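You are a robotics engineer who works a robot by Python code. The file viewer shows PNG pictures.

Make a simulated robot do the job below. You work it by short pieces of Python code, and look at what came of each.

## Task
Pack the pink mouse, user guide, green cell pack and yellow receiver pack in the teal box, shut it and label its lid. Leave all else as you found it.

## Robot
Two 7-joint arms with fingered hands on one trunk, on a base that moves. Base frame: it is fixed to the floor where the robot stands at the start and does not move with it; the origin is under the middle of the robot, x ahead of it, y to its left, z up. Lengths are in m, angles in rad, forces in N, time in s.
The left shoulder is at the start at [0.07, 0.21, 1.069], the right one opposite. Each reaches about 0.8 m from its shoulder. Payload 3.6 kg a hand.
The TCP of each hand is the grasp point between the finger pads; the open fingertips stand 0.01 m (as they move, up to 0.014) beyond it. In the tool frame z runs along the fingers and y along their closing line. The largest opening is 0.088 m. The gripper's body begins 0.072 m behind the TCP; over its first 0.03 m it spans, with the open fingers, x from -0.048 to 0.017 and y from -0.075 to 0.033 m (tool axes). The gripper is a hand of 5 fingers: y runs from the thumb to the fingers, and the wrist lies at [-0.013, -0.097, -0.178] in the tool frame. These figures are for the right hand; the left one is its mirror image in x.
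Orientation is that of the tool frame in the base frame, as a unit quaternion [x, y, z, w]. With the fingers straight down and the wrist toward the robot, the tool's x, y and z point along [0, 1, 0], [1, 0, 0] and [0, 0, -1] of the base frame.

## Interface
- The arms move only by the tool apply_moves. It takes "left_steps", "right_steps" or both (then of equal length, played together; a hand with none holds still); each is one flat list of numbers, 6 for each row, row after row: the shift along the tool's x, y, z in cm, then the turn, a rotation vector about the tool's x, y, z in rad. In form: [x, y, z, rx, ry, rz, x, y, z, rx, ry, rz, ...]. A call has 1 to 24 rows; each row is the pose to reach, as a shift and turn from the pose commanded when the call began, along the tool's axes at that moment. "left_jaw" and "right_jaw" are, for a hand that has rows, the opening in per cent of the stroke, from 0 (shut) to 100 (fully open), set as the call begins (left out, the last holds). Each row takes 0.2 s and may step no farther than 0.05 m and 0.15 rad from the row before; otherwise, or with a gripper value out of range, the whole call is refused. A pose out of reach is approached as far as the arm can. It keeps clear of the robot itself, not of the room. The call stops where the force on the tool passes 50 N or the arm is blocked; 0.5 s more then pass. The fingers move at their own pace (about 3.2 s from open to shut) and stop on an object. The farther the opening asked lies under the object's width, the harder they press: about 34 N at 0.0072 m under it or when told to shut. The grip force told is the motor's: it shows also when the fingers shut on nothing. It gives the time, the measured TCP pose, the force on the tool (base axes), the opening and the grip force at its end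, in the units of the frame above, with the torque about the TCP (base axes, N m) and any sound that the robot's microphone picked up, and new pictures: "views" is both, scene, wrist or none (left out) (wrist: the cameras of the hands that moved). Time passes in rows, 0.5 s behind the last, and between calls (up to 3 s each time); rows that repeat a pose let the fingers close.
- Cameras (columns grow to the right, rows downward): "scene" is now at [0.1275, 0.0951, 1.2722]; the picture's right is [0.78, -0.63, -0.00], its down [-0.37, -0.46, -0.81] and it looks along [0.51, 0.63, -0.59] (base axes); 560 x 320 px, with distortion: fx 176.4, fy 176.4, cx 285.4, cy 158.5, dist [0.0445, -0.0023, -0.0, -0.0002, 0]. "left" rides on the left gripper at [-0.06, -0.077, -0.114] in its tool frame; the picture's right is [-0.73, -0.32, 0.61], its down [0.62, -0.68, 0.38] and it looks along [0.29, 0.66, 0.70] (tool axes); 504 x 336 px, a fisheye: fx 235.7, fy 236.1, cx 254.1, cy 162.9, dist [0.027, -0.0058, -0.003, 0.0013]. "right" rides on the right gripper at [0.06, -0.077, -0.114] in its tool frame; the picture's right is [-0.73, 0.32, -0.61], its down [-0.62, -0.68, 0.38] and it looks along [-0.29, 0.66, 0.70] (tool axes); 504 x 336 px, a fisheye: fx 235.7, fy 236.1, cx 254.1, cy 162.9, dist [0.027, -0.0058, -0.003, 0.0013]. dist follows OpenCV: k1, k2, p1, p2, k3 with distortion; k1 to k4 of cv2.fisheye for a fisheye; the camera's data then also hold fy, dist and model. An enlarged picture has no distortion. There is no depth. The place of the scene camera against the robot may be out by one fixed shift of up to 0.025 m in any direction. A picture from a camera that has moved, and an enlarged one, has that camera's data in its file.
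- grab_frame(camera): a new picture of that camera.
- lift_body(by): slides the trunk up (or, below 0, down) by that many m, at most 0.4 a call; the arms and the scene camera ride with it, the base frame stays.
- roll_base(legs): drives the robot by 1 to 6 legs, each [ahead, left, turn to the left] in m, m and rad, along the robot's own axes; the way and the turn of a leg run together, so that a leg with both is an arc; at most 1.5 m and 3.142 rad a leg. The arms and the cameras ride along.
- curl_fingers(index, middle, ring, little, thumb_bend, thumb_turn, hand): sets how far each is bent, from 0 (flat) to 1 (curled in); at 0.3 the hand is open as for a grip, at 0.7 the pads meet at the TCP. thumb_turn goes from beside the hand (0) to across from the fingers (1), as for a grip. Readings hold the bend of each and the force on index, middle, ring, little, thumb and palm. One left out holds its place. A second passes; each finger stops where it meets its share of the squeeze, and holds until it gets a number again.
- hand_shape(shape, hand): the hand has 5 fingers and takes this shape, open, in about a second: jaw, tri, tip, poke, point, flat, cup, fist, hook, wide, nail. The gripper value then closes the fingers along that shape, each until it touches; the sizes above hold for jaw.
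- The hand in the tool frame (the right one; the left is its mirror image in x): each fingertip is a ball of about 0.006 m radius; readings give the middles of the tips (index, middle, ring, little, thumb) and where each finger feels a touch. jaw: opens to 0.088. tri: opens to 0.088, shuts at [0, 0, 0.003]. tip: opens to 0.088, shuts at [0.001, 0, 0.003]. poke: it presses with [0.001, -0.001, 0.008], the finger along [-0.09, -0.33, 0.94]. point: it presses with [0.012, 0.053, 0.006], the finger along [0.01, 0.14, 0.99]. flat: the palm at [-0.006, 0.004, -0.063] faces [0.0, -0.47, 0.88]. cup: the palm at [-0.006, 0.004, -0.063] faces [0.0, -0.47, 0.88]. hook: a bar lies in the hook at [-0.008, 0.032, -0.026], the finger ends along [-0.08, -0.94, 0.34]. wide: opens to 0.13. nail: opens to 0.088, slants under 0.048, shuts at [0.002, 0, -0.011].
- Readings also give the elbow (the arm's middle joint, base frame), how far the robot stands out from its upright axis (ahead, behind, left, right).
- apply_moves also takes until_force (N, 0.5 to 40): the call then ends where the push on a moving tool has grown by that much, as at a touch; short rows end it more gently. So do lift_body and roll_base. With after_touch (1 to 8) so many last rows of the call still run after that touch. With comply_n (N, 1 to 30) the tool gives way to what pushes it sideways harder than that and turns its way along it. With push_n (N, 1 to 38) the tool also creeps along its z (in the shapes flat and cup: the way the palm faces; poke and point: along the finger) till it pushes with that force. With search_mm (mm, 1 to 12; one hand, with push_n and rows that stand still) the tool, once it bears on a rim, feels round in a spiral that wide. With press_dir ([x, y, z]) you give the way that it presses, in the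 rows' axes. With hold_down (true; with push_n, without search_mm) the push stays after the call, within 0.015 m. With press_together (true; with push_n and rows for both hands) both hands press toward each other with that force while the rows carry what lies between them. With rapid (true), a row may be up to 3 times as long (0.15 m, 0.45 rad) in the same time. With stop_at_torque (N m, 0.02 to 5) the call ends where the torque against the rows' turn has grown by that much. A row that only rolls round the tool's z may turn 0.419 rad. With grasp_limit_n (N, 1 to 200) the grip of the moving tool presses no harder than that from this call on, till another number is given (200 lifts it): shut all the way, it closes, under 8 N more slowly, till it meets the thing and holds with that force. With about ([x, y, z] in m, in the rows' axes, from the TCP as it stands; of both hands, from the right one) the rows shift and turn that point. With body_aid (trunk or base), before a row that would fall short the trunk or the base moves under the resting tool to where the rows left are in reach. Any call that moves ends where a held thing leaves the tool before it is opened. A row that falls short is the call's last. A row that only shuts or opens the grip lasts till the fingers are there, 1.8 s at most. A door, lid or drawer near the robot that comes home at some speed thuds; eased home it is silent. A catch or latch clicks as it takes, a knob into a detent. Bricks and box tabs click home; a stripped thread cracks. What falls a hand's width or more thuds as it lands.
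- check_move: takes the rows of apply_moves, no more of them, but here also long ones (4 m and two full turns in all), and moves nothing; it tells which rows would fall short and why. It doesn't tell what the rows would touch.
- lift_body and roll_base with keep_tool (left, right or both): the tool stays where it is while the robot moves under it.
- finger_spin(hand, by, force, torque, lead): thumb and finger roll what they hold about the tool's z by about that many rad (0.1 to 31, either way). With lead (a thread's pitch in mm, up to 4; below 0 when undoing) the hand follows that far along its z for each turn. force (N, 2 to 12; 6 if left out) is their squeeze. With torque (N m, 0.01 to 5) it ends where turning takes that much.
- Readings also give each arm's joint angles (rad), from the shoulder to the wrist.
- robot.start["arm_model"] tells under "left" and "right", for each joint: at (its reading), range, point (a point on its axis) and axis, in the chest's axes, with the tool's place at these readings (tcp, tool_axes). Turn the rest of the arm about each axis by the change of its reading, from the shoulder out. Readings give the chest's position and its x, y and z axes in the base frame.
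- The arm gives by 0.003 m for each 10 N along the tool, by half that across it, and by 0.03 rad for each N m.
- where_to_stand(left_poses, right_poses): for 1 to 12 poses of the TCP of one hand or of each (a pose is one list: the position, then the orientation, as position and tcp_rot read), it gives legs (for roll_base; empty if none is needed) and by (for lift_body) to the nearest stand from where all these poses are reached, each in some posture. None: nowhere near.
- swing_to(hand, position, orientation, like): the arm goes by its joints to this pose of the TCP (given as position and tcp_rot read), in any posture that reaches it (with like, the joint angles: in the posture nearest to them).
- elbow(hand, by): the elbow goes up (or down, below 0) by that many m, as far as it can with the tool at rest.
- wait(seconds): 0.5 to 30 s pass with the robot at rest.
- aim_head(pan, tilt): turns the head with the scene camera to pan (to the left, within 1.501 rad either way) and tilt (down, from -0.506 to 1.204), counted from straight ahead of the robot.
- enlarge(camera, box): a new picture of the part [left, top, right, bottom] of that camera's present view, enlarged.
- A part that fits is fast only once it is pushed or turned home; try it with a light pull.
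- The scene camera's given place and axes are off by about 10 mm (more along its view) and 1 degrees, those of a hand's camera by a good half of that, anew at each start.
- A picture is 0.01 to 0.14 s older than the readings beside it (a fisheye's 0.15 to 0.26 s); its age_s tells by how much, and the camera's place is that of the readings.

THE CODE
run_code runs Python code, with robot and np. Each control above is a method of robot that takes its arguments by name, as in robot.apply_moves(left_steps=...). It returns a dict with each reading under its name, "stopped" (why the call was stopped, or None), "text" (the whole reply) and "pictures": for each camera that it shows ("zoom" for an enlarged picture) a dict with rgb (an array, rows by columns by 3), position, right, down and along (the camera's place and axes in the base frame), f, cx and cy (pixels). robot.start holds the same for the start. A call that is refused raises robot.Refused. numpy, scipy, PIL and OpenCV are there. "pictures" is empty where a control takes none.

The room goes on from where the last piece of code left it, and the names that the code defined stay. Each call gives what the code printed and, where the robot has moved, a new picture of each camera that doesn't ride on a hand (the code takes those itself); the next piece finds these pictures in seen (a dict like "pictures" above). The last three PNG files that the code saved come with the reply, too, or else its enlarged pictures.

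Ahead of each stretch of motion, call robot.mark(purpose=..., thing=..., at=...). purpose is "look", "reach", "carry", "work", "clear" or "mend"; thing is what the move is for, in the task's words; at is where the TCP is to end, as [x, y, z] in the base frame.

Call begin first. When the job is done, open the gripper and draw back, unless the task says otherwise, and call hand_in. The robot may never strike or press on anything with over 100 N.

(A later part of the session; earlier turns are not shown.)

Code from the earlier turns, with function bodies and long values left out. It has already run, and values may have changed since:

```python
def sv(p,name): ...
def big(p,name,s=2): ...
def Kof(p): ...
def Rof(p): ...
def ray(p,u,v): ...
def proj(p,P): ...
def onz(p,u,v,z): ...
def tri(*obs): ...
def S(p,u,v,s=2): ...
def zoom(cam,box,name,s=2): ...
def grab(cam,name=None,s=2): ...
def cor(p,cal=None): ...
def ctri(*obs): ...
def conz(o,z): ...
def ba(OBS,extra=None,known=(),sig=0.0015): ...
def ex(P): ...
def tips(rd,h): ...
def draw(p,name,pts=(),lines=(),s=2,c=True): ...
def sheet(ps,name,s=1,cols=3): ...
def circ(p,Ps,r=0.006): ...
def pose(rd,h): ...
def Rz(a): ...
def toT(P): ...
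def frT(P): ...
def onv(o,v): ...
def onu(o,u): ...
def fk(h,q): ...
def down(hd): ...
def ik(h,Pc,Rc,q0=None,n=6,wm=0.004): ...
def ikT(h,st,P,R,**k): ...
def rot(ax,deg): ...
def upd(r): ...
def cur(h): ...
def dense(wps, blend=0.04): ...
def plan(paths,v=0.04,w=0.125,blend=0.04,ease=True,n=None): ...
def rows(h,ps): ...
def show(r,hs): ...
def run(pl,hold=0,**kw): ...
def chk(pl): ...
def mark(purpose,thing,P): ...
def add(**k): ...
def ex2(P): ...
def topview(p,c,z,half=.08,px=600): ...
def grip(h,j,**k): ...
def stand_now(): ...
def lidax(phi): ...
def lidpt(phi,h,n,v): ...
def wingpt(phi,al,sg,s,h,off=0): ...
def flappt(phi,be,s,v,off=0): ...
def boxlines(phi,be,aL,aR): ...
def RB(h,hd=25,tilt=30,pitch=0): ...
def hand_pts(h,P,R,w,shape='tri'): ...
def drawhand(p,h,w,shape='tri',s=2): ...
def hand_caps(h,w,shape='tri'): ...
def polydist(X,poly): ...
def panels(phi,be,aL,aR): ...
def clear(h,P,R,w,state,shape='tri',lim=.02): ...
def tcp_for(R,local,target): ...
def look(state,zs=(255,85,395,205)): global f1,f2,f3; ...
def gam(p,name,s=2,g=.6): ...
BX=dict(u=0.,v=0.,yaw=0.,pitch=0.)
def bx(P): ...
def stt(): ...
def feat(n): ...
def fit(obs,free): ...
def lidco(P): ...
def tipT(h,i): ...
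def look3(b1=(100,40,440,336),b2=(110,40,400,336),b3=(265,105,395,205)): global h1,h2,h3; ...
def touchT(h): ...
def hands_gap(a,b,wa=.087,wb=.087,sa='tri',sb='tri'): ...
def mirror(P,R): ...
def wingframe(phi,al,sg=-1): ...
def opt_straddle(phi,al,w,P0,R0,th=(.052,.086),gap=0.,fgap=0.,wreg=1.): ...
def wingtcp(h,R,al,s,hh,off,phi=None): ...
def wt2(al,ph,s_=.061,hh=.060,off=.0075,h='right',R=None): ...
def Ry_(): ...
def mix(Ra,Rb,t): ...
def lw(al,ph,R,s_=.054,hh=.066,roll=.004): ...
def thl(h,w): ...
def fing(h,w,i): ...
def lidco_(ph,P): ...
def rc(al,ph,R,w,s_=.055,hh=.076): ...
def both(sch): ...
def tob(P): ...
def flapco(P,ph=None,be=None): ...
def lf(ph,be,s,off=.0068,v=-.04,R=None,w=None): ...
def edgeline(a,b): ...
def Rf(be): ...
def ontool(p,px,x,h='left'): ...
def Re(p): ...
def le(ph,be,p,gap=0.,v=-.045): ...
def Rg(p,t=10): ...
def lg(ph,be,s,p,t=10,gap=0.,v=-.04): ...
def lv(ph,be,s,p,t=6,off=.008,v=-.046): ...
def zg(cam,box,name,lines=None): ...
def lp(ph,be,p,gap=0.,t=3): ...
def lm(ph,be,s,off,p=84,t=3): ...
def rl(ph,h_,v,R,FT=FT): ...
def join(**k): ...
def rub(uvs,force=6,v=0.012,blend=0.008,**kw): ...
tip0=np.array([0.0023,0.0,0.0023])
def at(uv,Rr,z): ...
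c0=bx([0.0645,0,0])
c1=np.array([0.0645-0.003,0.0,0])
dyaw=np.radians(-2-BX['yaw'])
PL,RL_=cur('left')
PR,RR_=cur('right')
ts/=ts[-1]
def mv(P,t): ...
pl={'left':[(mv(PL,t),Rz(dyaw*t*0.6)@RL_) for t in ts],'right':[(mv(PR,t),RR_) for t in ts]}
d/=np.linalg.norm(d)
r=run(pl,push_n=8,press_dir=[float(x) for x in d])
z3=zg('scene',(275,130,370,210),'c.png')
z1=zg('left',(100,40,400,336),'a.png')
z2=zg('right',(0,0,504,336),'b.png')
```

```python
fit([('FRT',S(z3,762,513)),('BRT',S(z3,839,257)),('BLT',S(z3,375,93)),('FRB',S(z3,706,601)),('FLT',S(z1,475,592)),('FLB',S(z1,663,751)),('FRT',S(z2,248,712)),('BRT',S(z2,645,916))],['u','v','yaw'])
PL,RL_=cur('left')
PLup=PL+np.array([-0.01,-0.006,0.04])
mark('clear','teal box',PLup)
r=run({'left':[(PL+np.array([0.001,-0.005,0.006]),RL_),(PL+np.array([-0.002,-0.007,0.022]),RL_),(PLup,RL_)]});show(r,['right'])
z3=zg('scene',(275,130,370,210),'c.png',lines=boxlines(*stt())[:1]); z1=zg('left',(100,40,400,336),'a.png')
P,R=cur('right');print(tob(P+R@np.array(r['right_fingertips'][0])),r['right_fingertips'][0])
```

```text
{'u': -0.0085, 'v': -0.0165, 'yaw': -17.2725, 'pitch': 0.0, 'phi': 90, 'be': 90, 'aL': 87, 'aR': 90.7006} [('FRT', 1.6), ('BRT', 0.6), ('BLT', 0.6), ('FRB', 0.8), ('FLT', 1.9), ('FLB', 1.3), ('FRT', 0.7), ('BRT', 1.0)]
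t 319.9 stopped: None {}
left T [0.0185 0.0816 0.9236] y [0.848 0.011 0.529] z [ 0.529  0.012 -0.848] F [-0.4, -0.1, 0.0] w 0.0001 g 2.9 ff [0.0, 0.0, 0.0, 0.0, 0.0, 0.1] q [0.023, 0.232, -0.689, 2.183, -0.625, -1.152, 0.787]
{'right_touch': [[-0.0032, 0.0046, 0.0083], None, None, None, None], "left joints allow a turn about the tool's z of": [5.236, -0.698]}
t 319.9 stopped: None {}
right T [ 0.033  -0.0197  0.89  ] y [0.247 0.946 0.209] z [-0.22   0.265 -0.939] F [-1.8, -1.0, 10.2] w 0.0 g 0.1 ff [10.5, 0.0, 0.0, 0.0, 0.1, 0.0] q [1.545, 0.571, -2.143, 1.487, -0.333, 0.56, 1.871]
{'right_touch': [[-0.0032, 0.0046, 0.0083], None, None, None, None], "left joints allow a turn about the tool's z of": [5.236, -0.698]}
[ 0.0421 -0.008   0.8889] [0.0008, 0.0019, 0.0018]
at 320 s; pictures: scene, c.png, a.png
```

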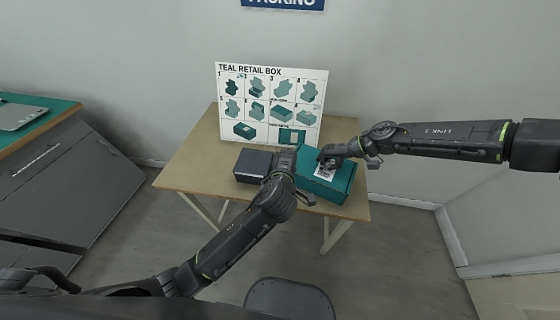

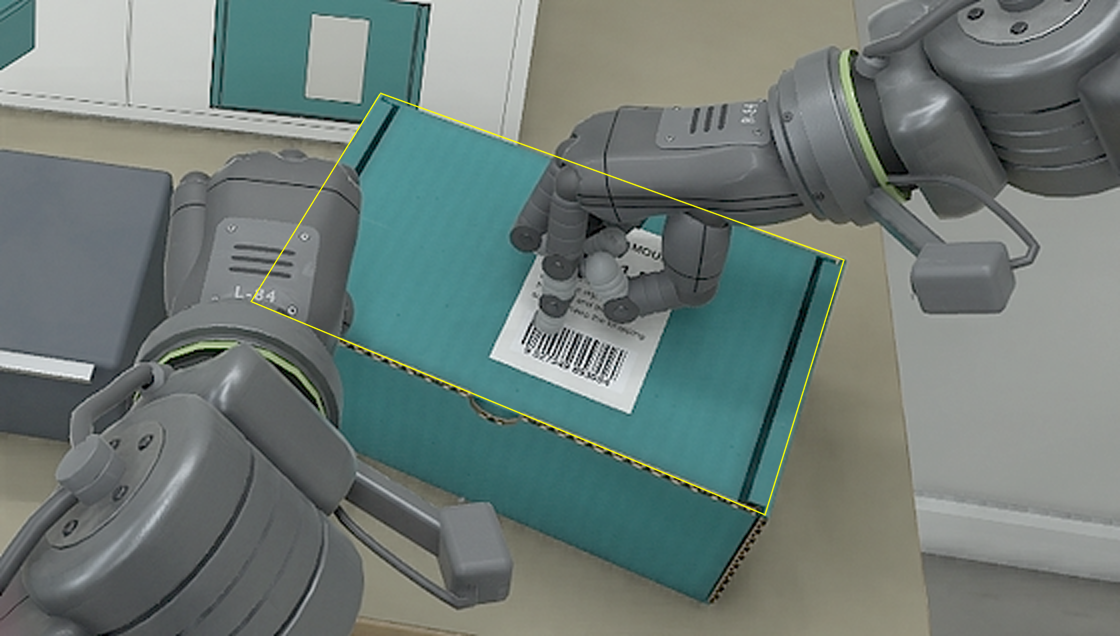

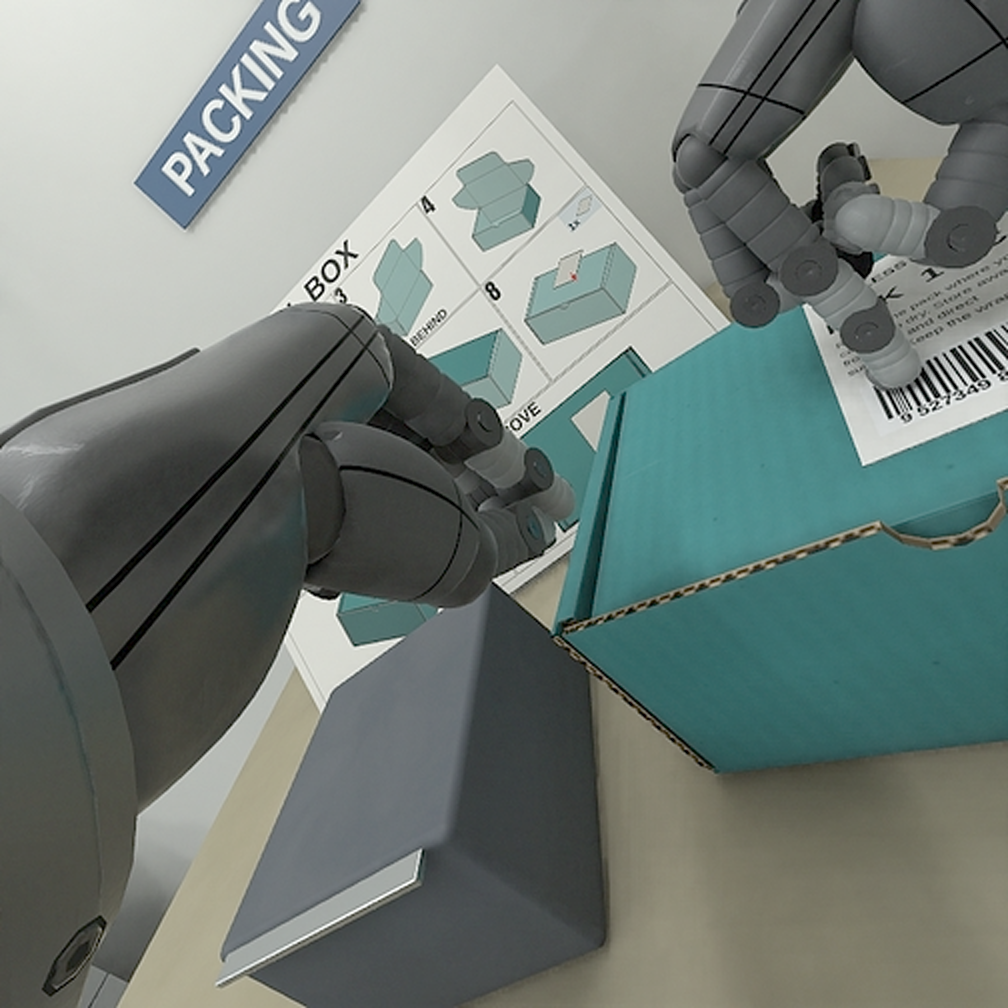

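```python
def dab(uv,F=8):
    global r
    P,R=cur('right'); tip=tob(P+R@tip0); f=r['right_contact_force'][2]
    Q=at(uv,R,P[2]+0.025*(uv[0]-tip[0])-(F-f)*0.0003)
    up=np.array([0,0,1.])
    mark('work','label',Q)
    r=upd(robot.apply_moves(right_steps=rows('right',[(P+up*0.010,R),(P+(Q-P)*0.55+up*0.015,R),(Q+up*0.010,R),(Q,R)])))
    P,R=cur('right');print(r['stopped'],tob(P+R@np.array(r['right_fingertips'][0])),r['right_contact_force'],r['right_finger forces'])
    return r['stopped'] is None and 3.5<r['right_finger forces'][0]<16
todo=[(0.030,-0.038),(0.063,-0.038),(0.065,-0.003),(0.095,-0.003),(0.095,-0.038)]
while todo:
    if not dab(todo.pop(0)): break
print(todo)
z3=zg('scene',(275,130,370,210),'c.png',lines=boxlines(*stt())[:1]); z2=zg('right',(120,70,340,290),'b.png')
```

```text
None [ 0.0308 -0.0354  0.8876] [1.4, 0.7, 9.2] [9.3, 0.0, 0.0, 0.1, 0.0, 0.0]
None [ 0.0626 -0.0376  0.8908] [-3.3, 0.6, 15.1] [14.7, 0.1, 0.0, 0.0, 0.0, 0.0]
None [ 0.0642 -0.0044  0.8904] [0.2, 0.7, 5.4] [5.4, 0.0, 0.1, 0.0, 0.0, 0.0]
None [ 0.0967 -0.0049  0.8906] [-1.6, 0.9, 6.0] [5.8, 0.0, 0.0, 0.0, 0.1, 0.0]
None [ 0.0978 -0.0362  0.8901] [2.1, -0.4, 4.6] [4.9, 0.0, 0.0, 0.0, 0.0, 0.0]
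[]
at 327 s; pictures: scene, c.png, b.png
```

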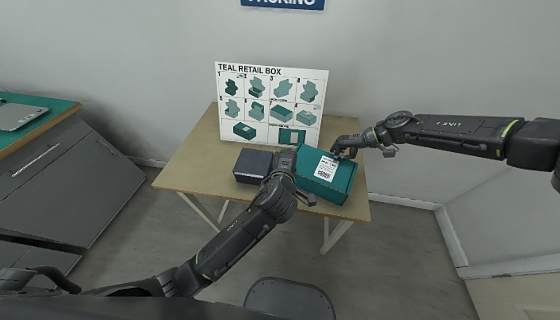

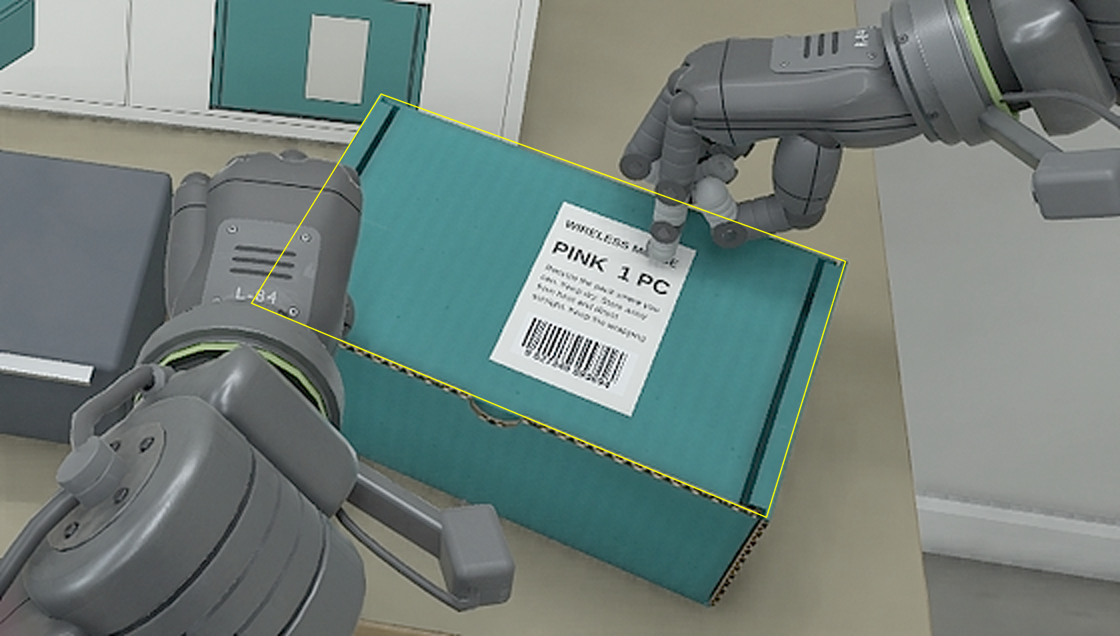

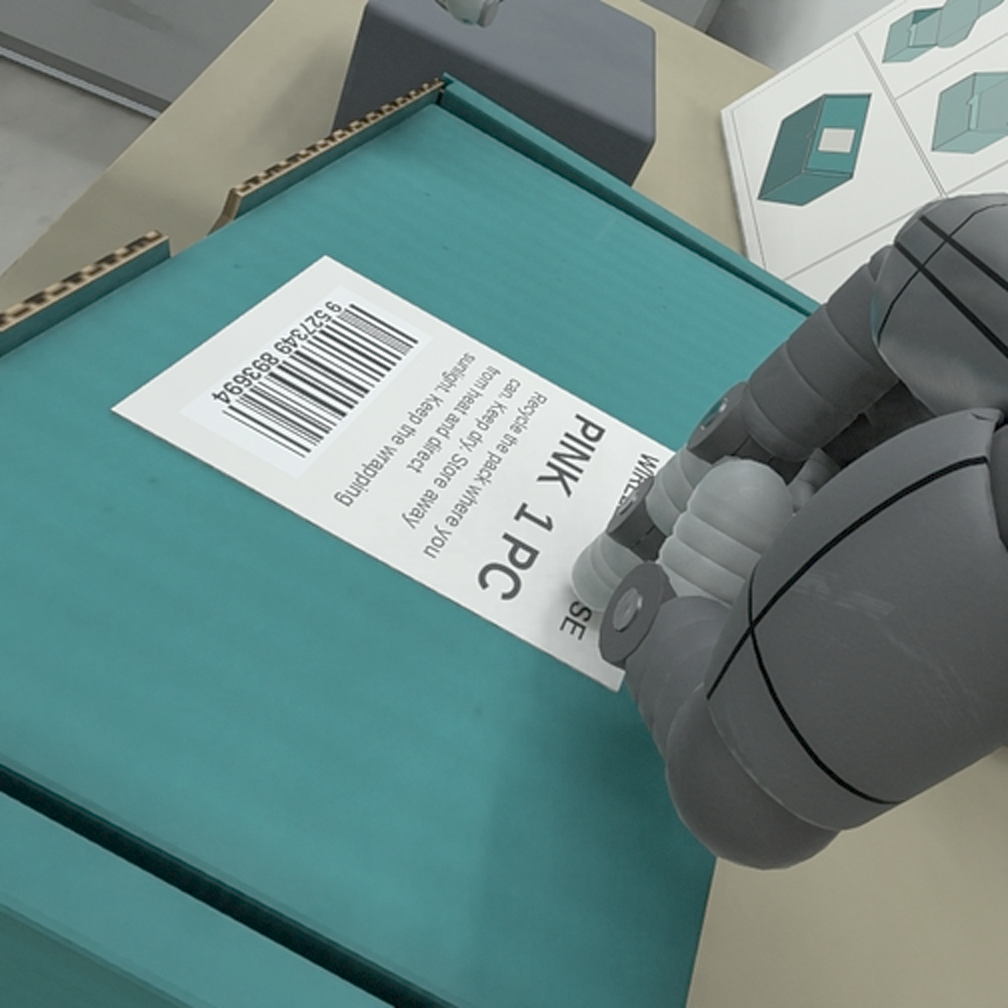

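```python
PL,RL_=cur('left');PR,RR_=cur('right')
PRe=np.array([0.05,-0.18,1.0]);PLe=np.array([-0.08,0.17,0.99])
RLe=RB('left',0,0,45)
plr=plan({'right':[(PR+np.array([0,-0.005,0.06]),RR_),(PRe,RR_)]},v=0.035,blend=0.04)
pll=plan({'left':[(PLe,RLe)]},n=len(plr['right']))
pl={**plr,**pll};chk(pl)
res=robot.check_move(left_steps=rows('left',pl['left']),right_steps=rows('right',pl['right']))
if 'every row is in reach' in res['text']:
    mark('clear','teal box',PRe)
    r=run(pl,left_jaw=100,right_jaw=100)
    z3=zg('scene',(275,130,370,210),'c.png'); z1=zg('left',(150,40,450,336),'a.png'); z2=zg('right',(40,0,340,300),'b.png')
```

```text
7 rows: left hand would fall short: row 5, 6, 7 (row 5: joint 4 at its end (1 is at the shoulder); short by 0.016 m and 0.017 rad; the last pose is in reach with the trunk moved by 0.05 m; with body_aid the robot looks for a place from which the rows are in reach)
left fingertips at the last pose, as now bent (base frame): [[0.534, 0.27, 0.99], [0.531, 0.286, 0.992], [0.485, 0.286, 1.024], [0.478, 0.294, 1.027], [0.527, 0.276, 0.99]]
right fingertips at the last pose, as now bent (base frame): [[0.755, -0.022, 0.995], [0.777, -0.032, 1.031], [0.792, -0.034, 1.033], [0.803, -0.036, 1.036], [0.762, -0.032, 1.03]]
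at 327 s; pictures: scene
```

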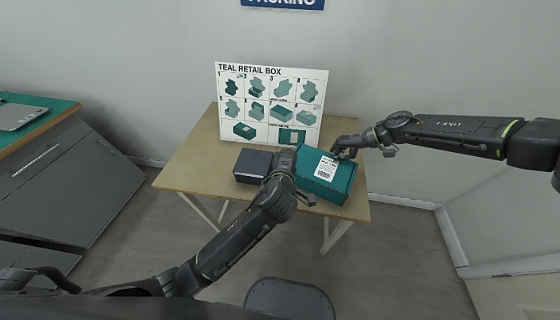

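```python
ok=False
for PLe in (np.array([-0.035,0.22,0.99]),np.array([-0.015,0.23,0.99]),np.array([0.0,0.24,0.99])):
    pl={**plr,**plan({'left':[(PLe,RLe)]},n=len(plr['right']))}
    res=robot.check_move(left_steps=rows('left',pl['left']),right_steps=rows('right',pl['right']))
    print(PLe,res['text'][:90])
    if 'every row is in reach' in res['text']: ok=True;break
if ok:
    mark('clear','teal box',PRe)
    r=run(pl,left_jaw=100,right_jaw=100)
    z3=zg('scene',(275,130,370,210),'c.png'); z1=zg('left',(200,0,504,300),'a.png'); z2=zg('right',(100,0,340,240),'b.png')
```

```text
[-0.035  0.22   0.99 ] left hand would fall short: row 6, 7 (row 6: joint 4 at its end (1 is at the shoulder); sh
[-0.015  0.23   0.99 ] every row is in reach
left fingertips at the last pose, as now bent (base frame): [[0.579,
t 329.2 stopped: None {}
right T [ 0.0488 -0.1793  0.9963] y [0.249 0.947 0.201] z [-0.224  0.258 -0.94 ] F [0.3, 0.3, -0.2] w 0.0 g 0.1 ff [0.1, 0.0, 0.0, 0.0, 0.0, 0.0] q [1.792, 0.922, -2.159, 1.478, -0.389, 0.99, 1.874]
left T [-0.0155  0.2327  0.9913] y [0.707 0.001 0.708] z [ 0.708 -0.001 -0.707] F [-0.5, -0.2, 0.2] w 0.0844 g 0.1 ff [0.1, 0.0, 0.0, 0.0, 0.1, 0.0] q [-0.333, 0.721, -0.26, 2.51, -0.524, -0.852, 1.035]
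{"left joints allow a turn about the tool's z of": [1.047, -1.222], "right joints allow a turn about the tool's z of": [0.698, -0.524]}
at 329 s; pictures: scene, c.png, a.png, b.png
```

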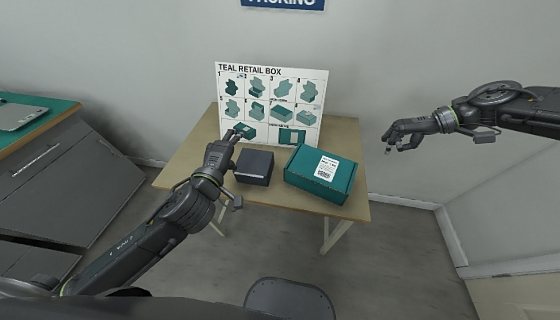

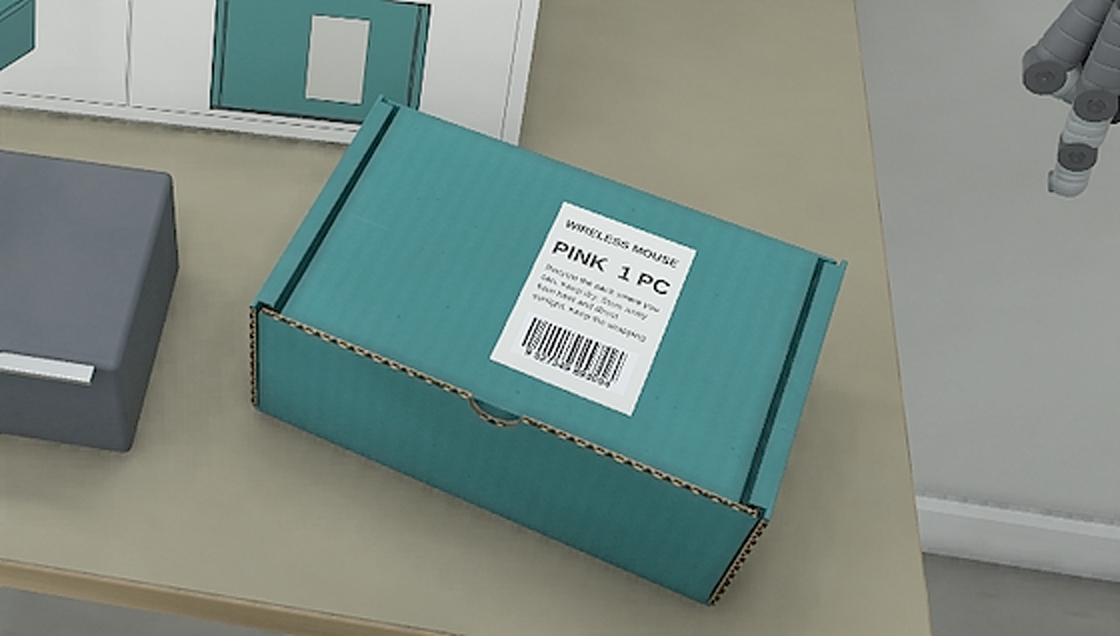

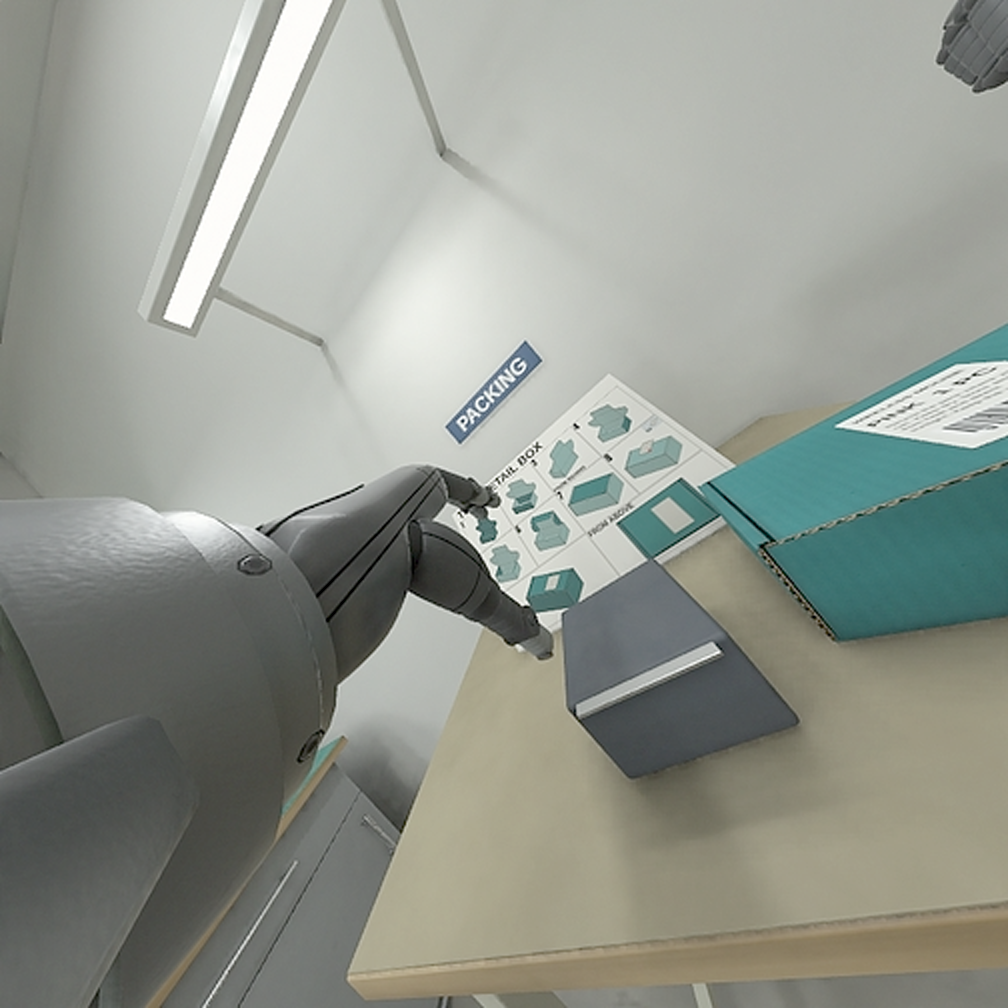

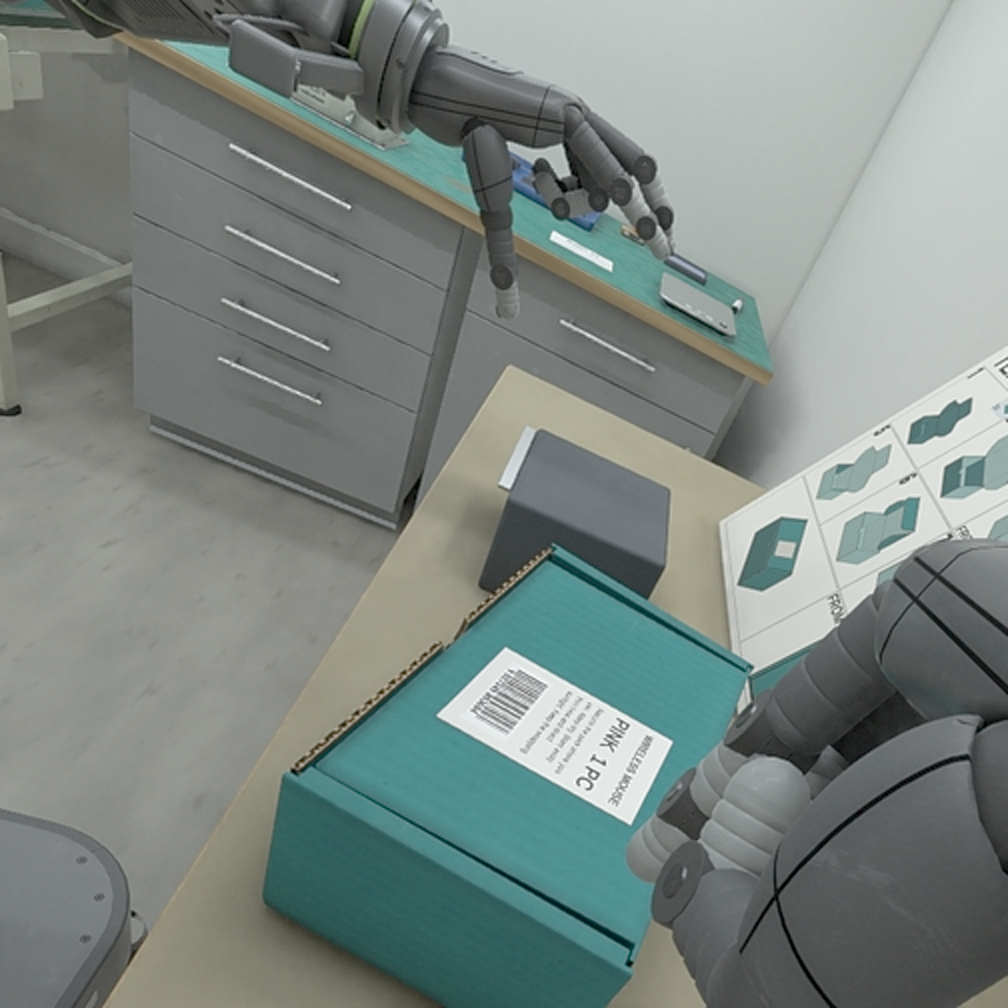

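```python
fit([('FRT',S(z3,768,519)),('BRT',S(z3,847,261)),('BLT',S(z3,380,95)),('FRB',S(z3,711,606)),('FLT',S(z3,250,304)),('FLB',S(z3,252,405)),('FRT',S(z2,282,773)),('FLT',S(z2,553,544)),('BRT',S(z2,633,973)),('BLT',S(z2,753,668))],['u','v','yaw'])
C=[]
for n,o in (('FL',(S(z3,490,359),S(z2,506,647))),('FR',(S(z3,633,415),S(z2,436,716))),('RR',(S(z3,696,250),S(z2,631,824))),('RL',(S(z3,564,201),S(z2,672,741)))):
    p,res=ctri(*o);C.append(tob(toT(p)));print(n,C[-1].round(4),res)
C=np.array(C);d=(C[2]+C[3]-C[0]-C[1]);print('centre',C.mean(0).round(4),'turn',np.degrees(np.arctan2(d[1],d[0])).round(1))
mark('clear','teal box',cur('right')[0])
r=upd(robot.hand_shape(shape='jaw',hand='right'));show(r,['right'])
zb=zg('scene',(205,55,340,155),'a.png'); z3=zg('scene',(275,130,370,210),'c.png')
```

```text
{'u': -0.01, 'v': -0.0164, 'yaw': -17.1211, 'pitch': 0.0, 'phi': 90, 'be': 90, 'aL': 87, 'aR': 90.7006} [('FRT', 0.6), ('BRT', 1.3), ('BLT', 0.6), ('FRB', 1.0), ('FLT', 0.9), ('FLB', 1.6), ('FRT', 1.5), ('FLT', 1.2), ('BRT', 1.5), ('BLT', 2.1)]
FL [0.0185 0.01   0.883 ] [0.0, 0.0]
FR [ 0.0186 -0.0505  0.884 ] [0.0, 0.0]
RR [ 0.1077 -0.0501  0.887 ] [0.0002, 0.0002]
RL [0.1078 0.0096 0.8867] [0.0007, 0.0007]
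centre [ 0.0631 -0.0202  0.8852] turn -0.0
t 330.1 stopped: None {}
right T [ 0.0487 -0.1792  0.9963] y [0.249 0.947 0.201] z [-0.224  0.258 -0.94 ] F [-0.3, -0.3, -0.3] w 0.0813 g 0.0 ff [0.0, 0.0, 0.0, 0.0, 0.0, 0.0] q [1.792, 0.922, -2.159, 1.478, -0.389, 0.99, 1.874]
at 330 s; pictures: scene, a.png, c.png
```

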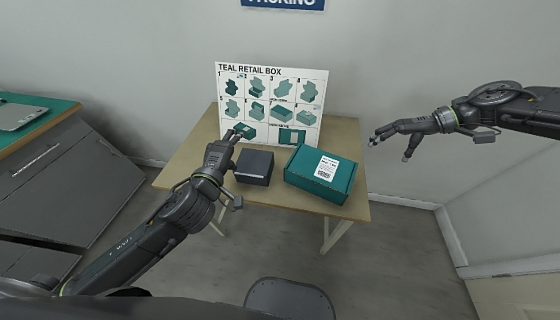

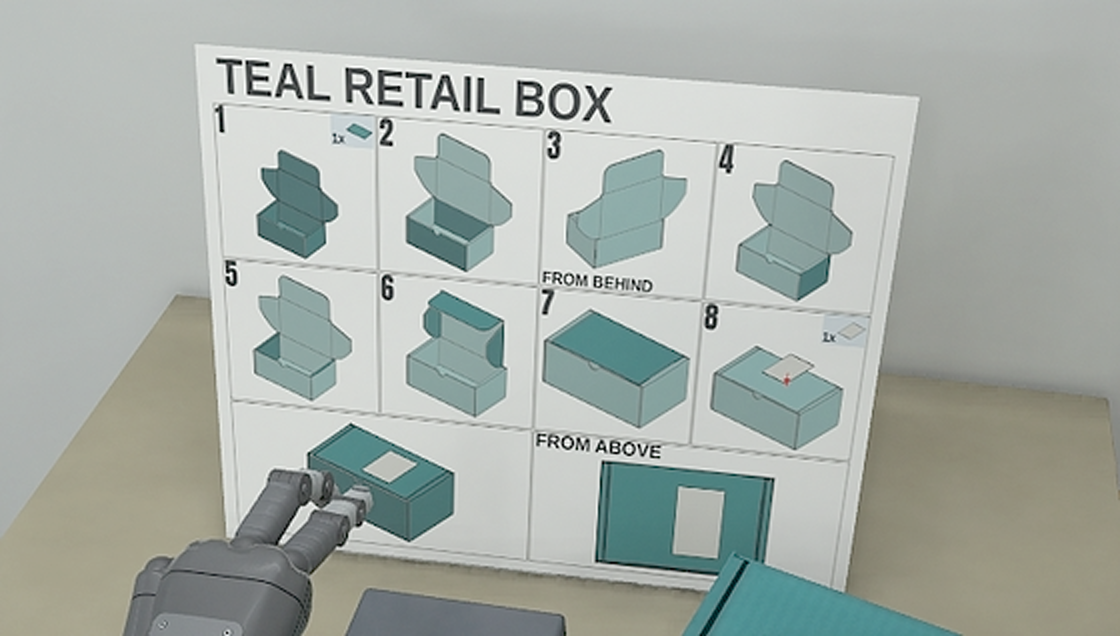

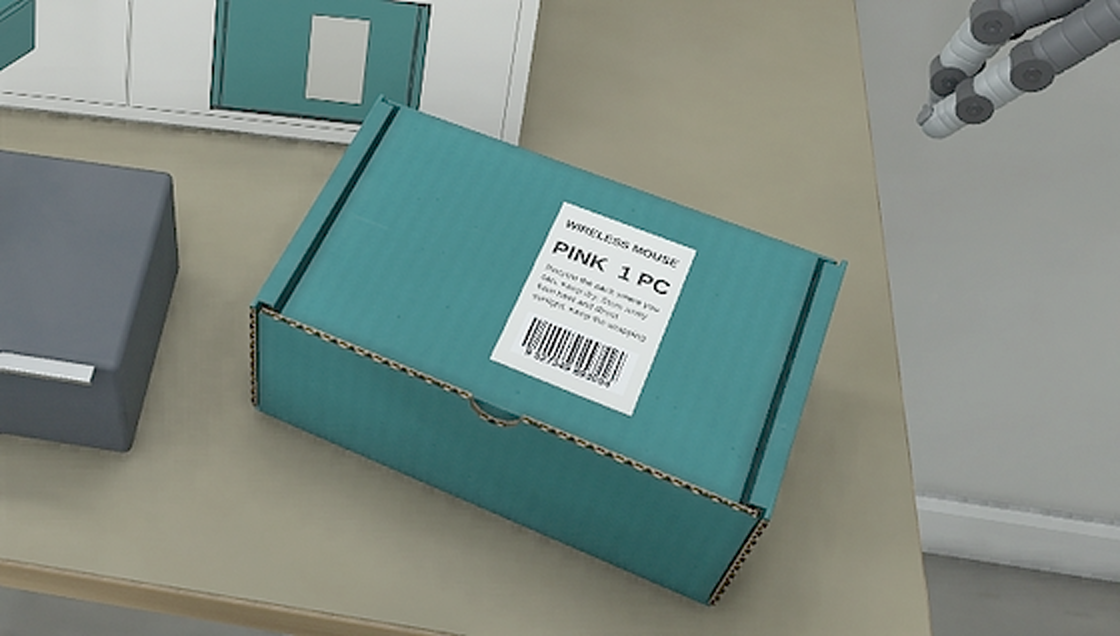

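Request:
hand_in()

```text
Handed in.
```

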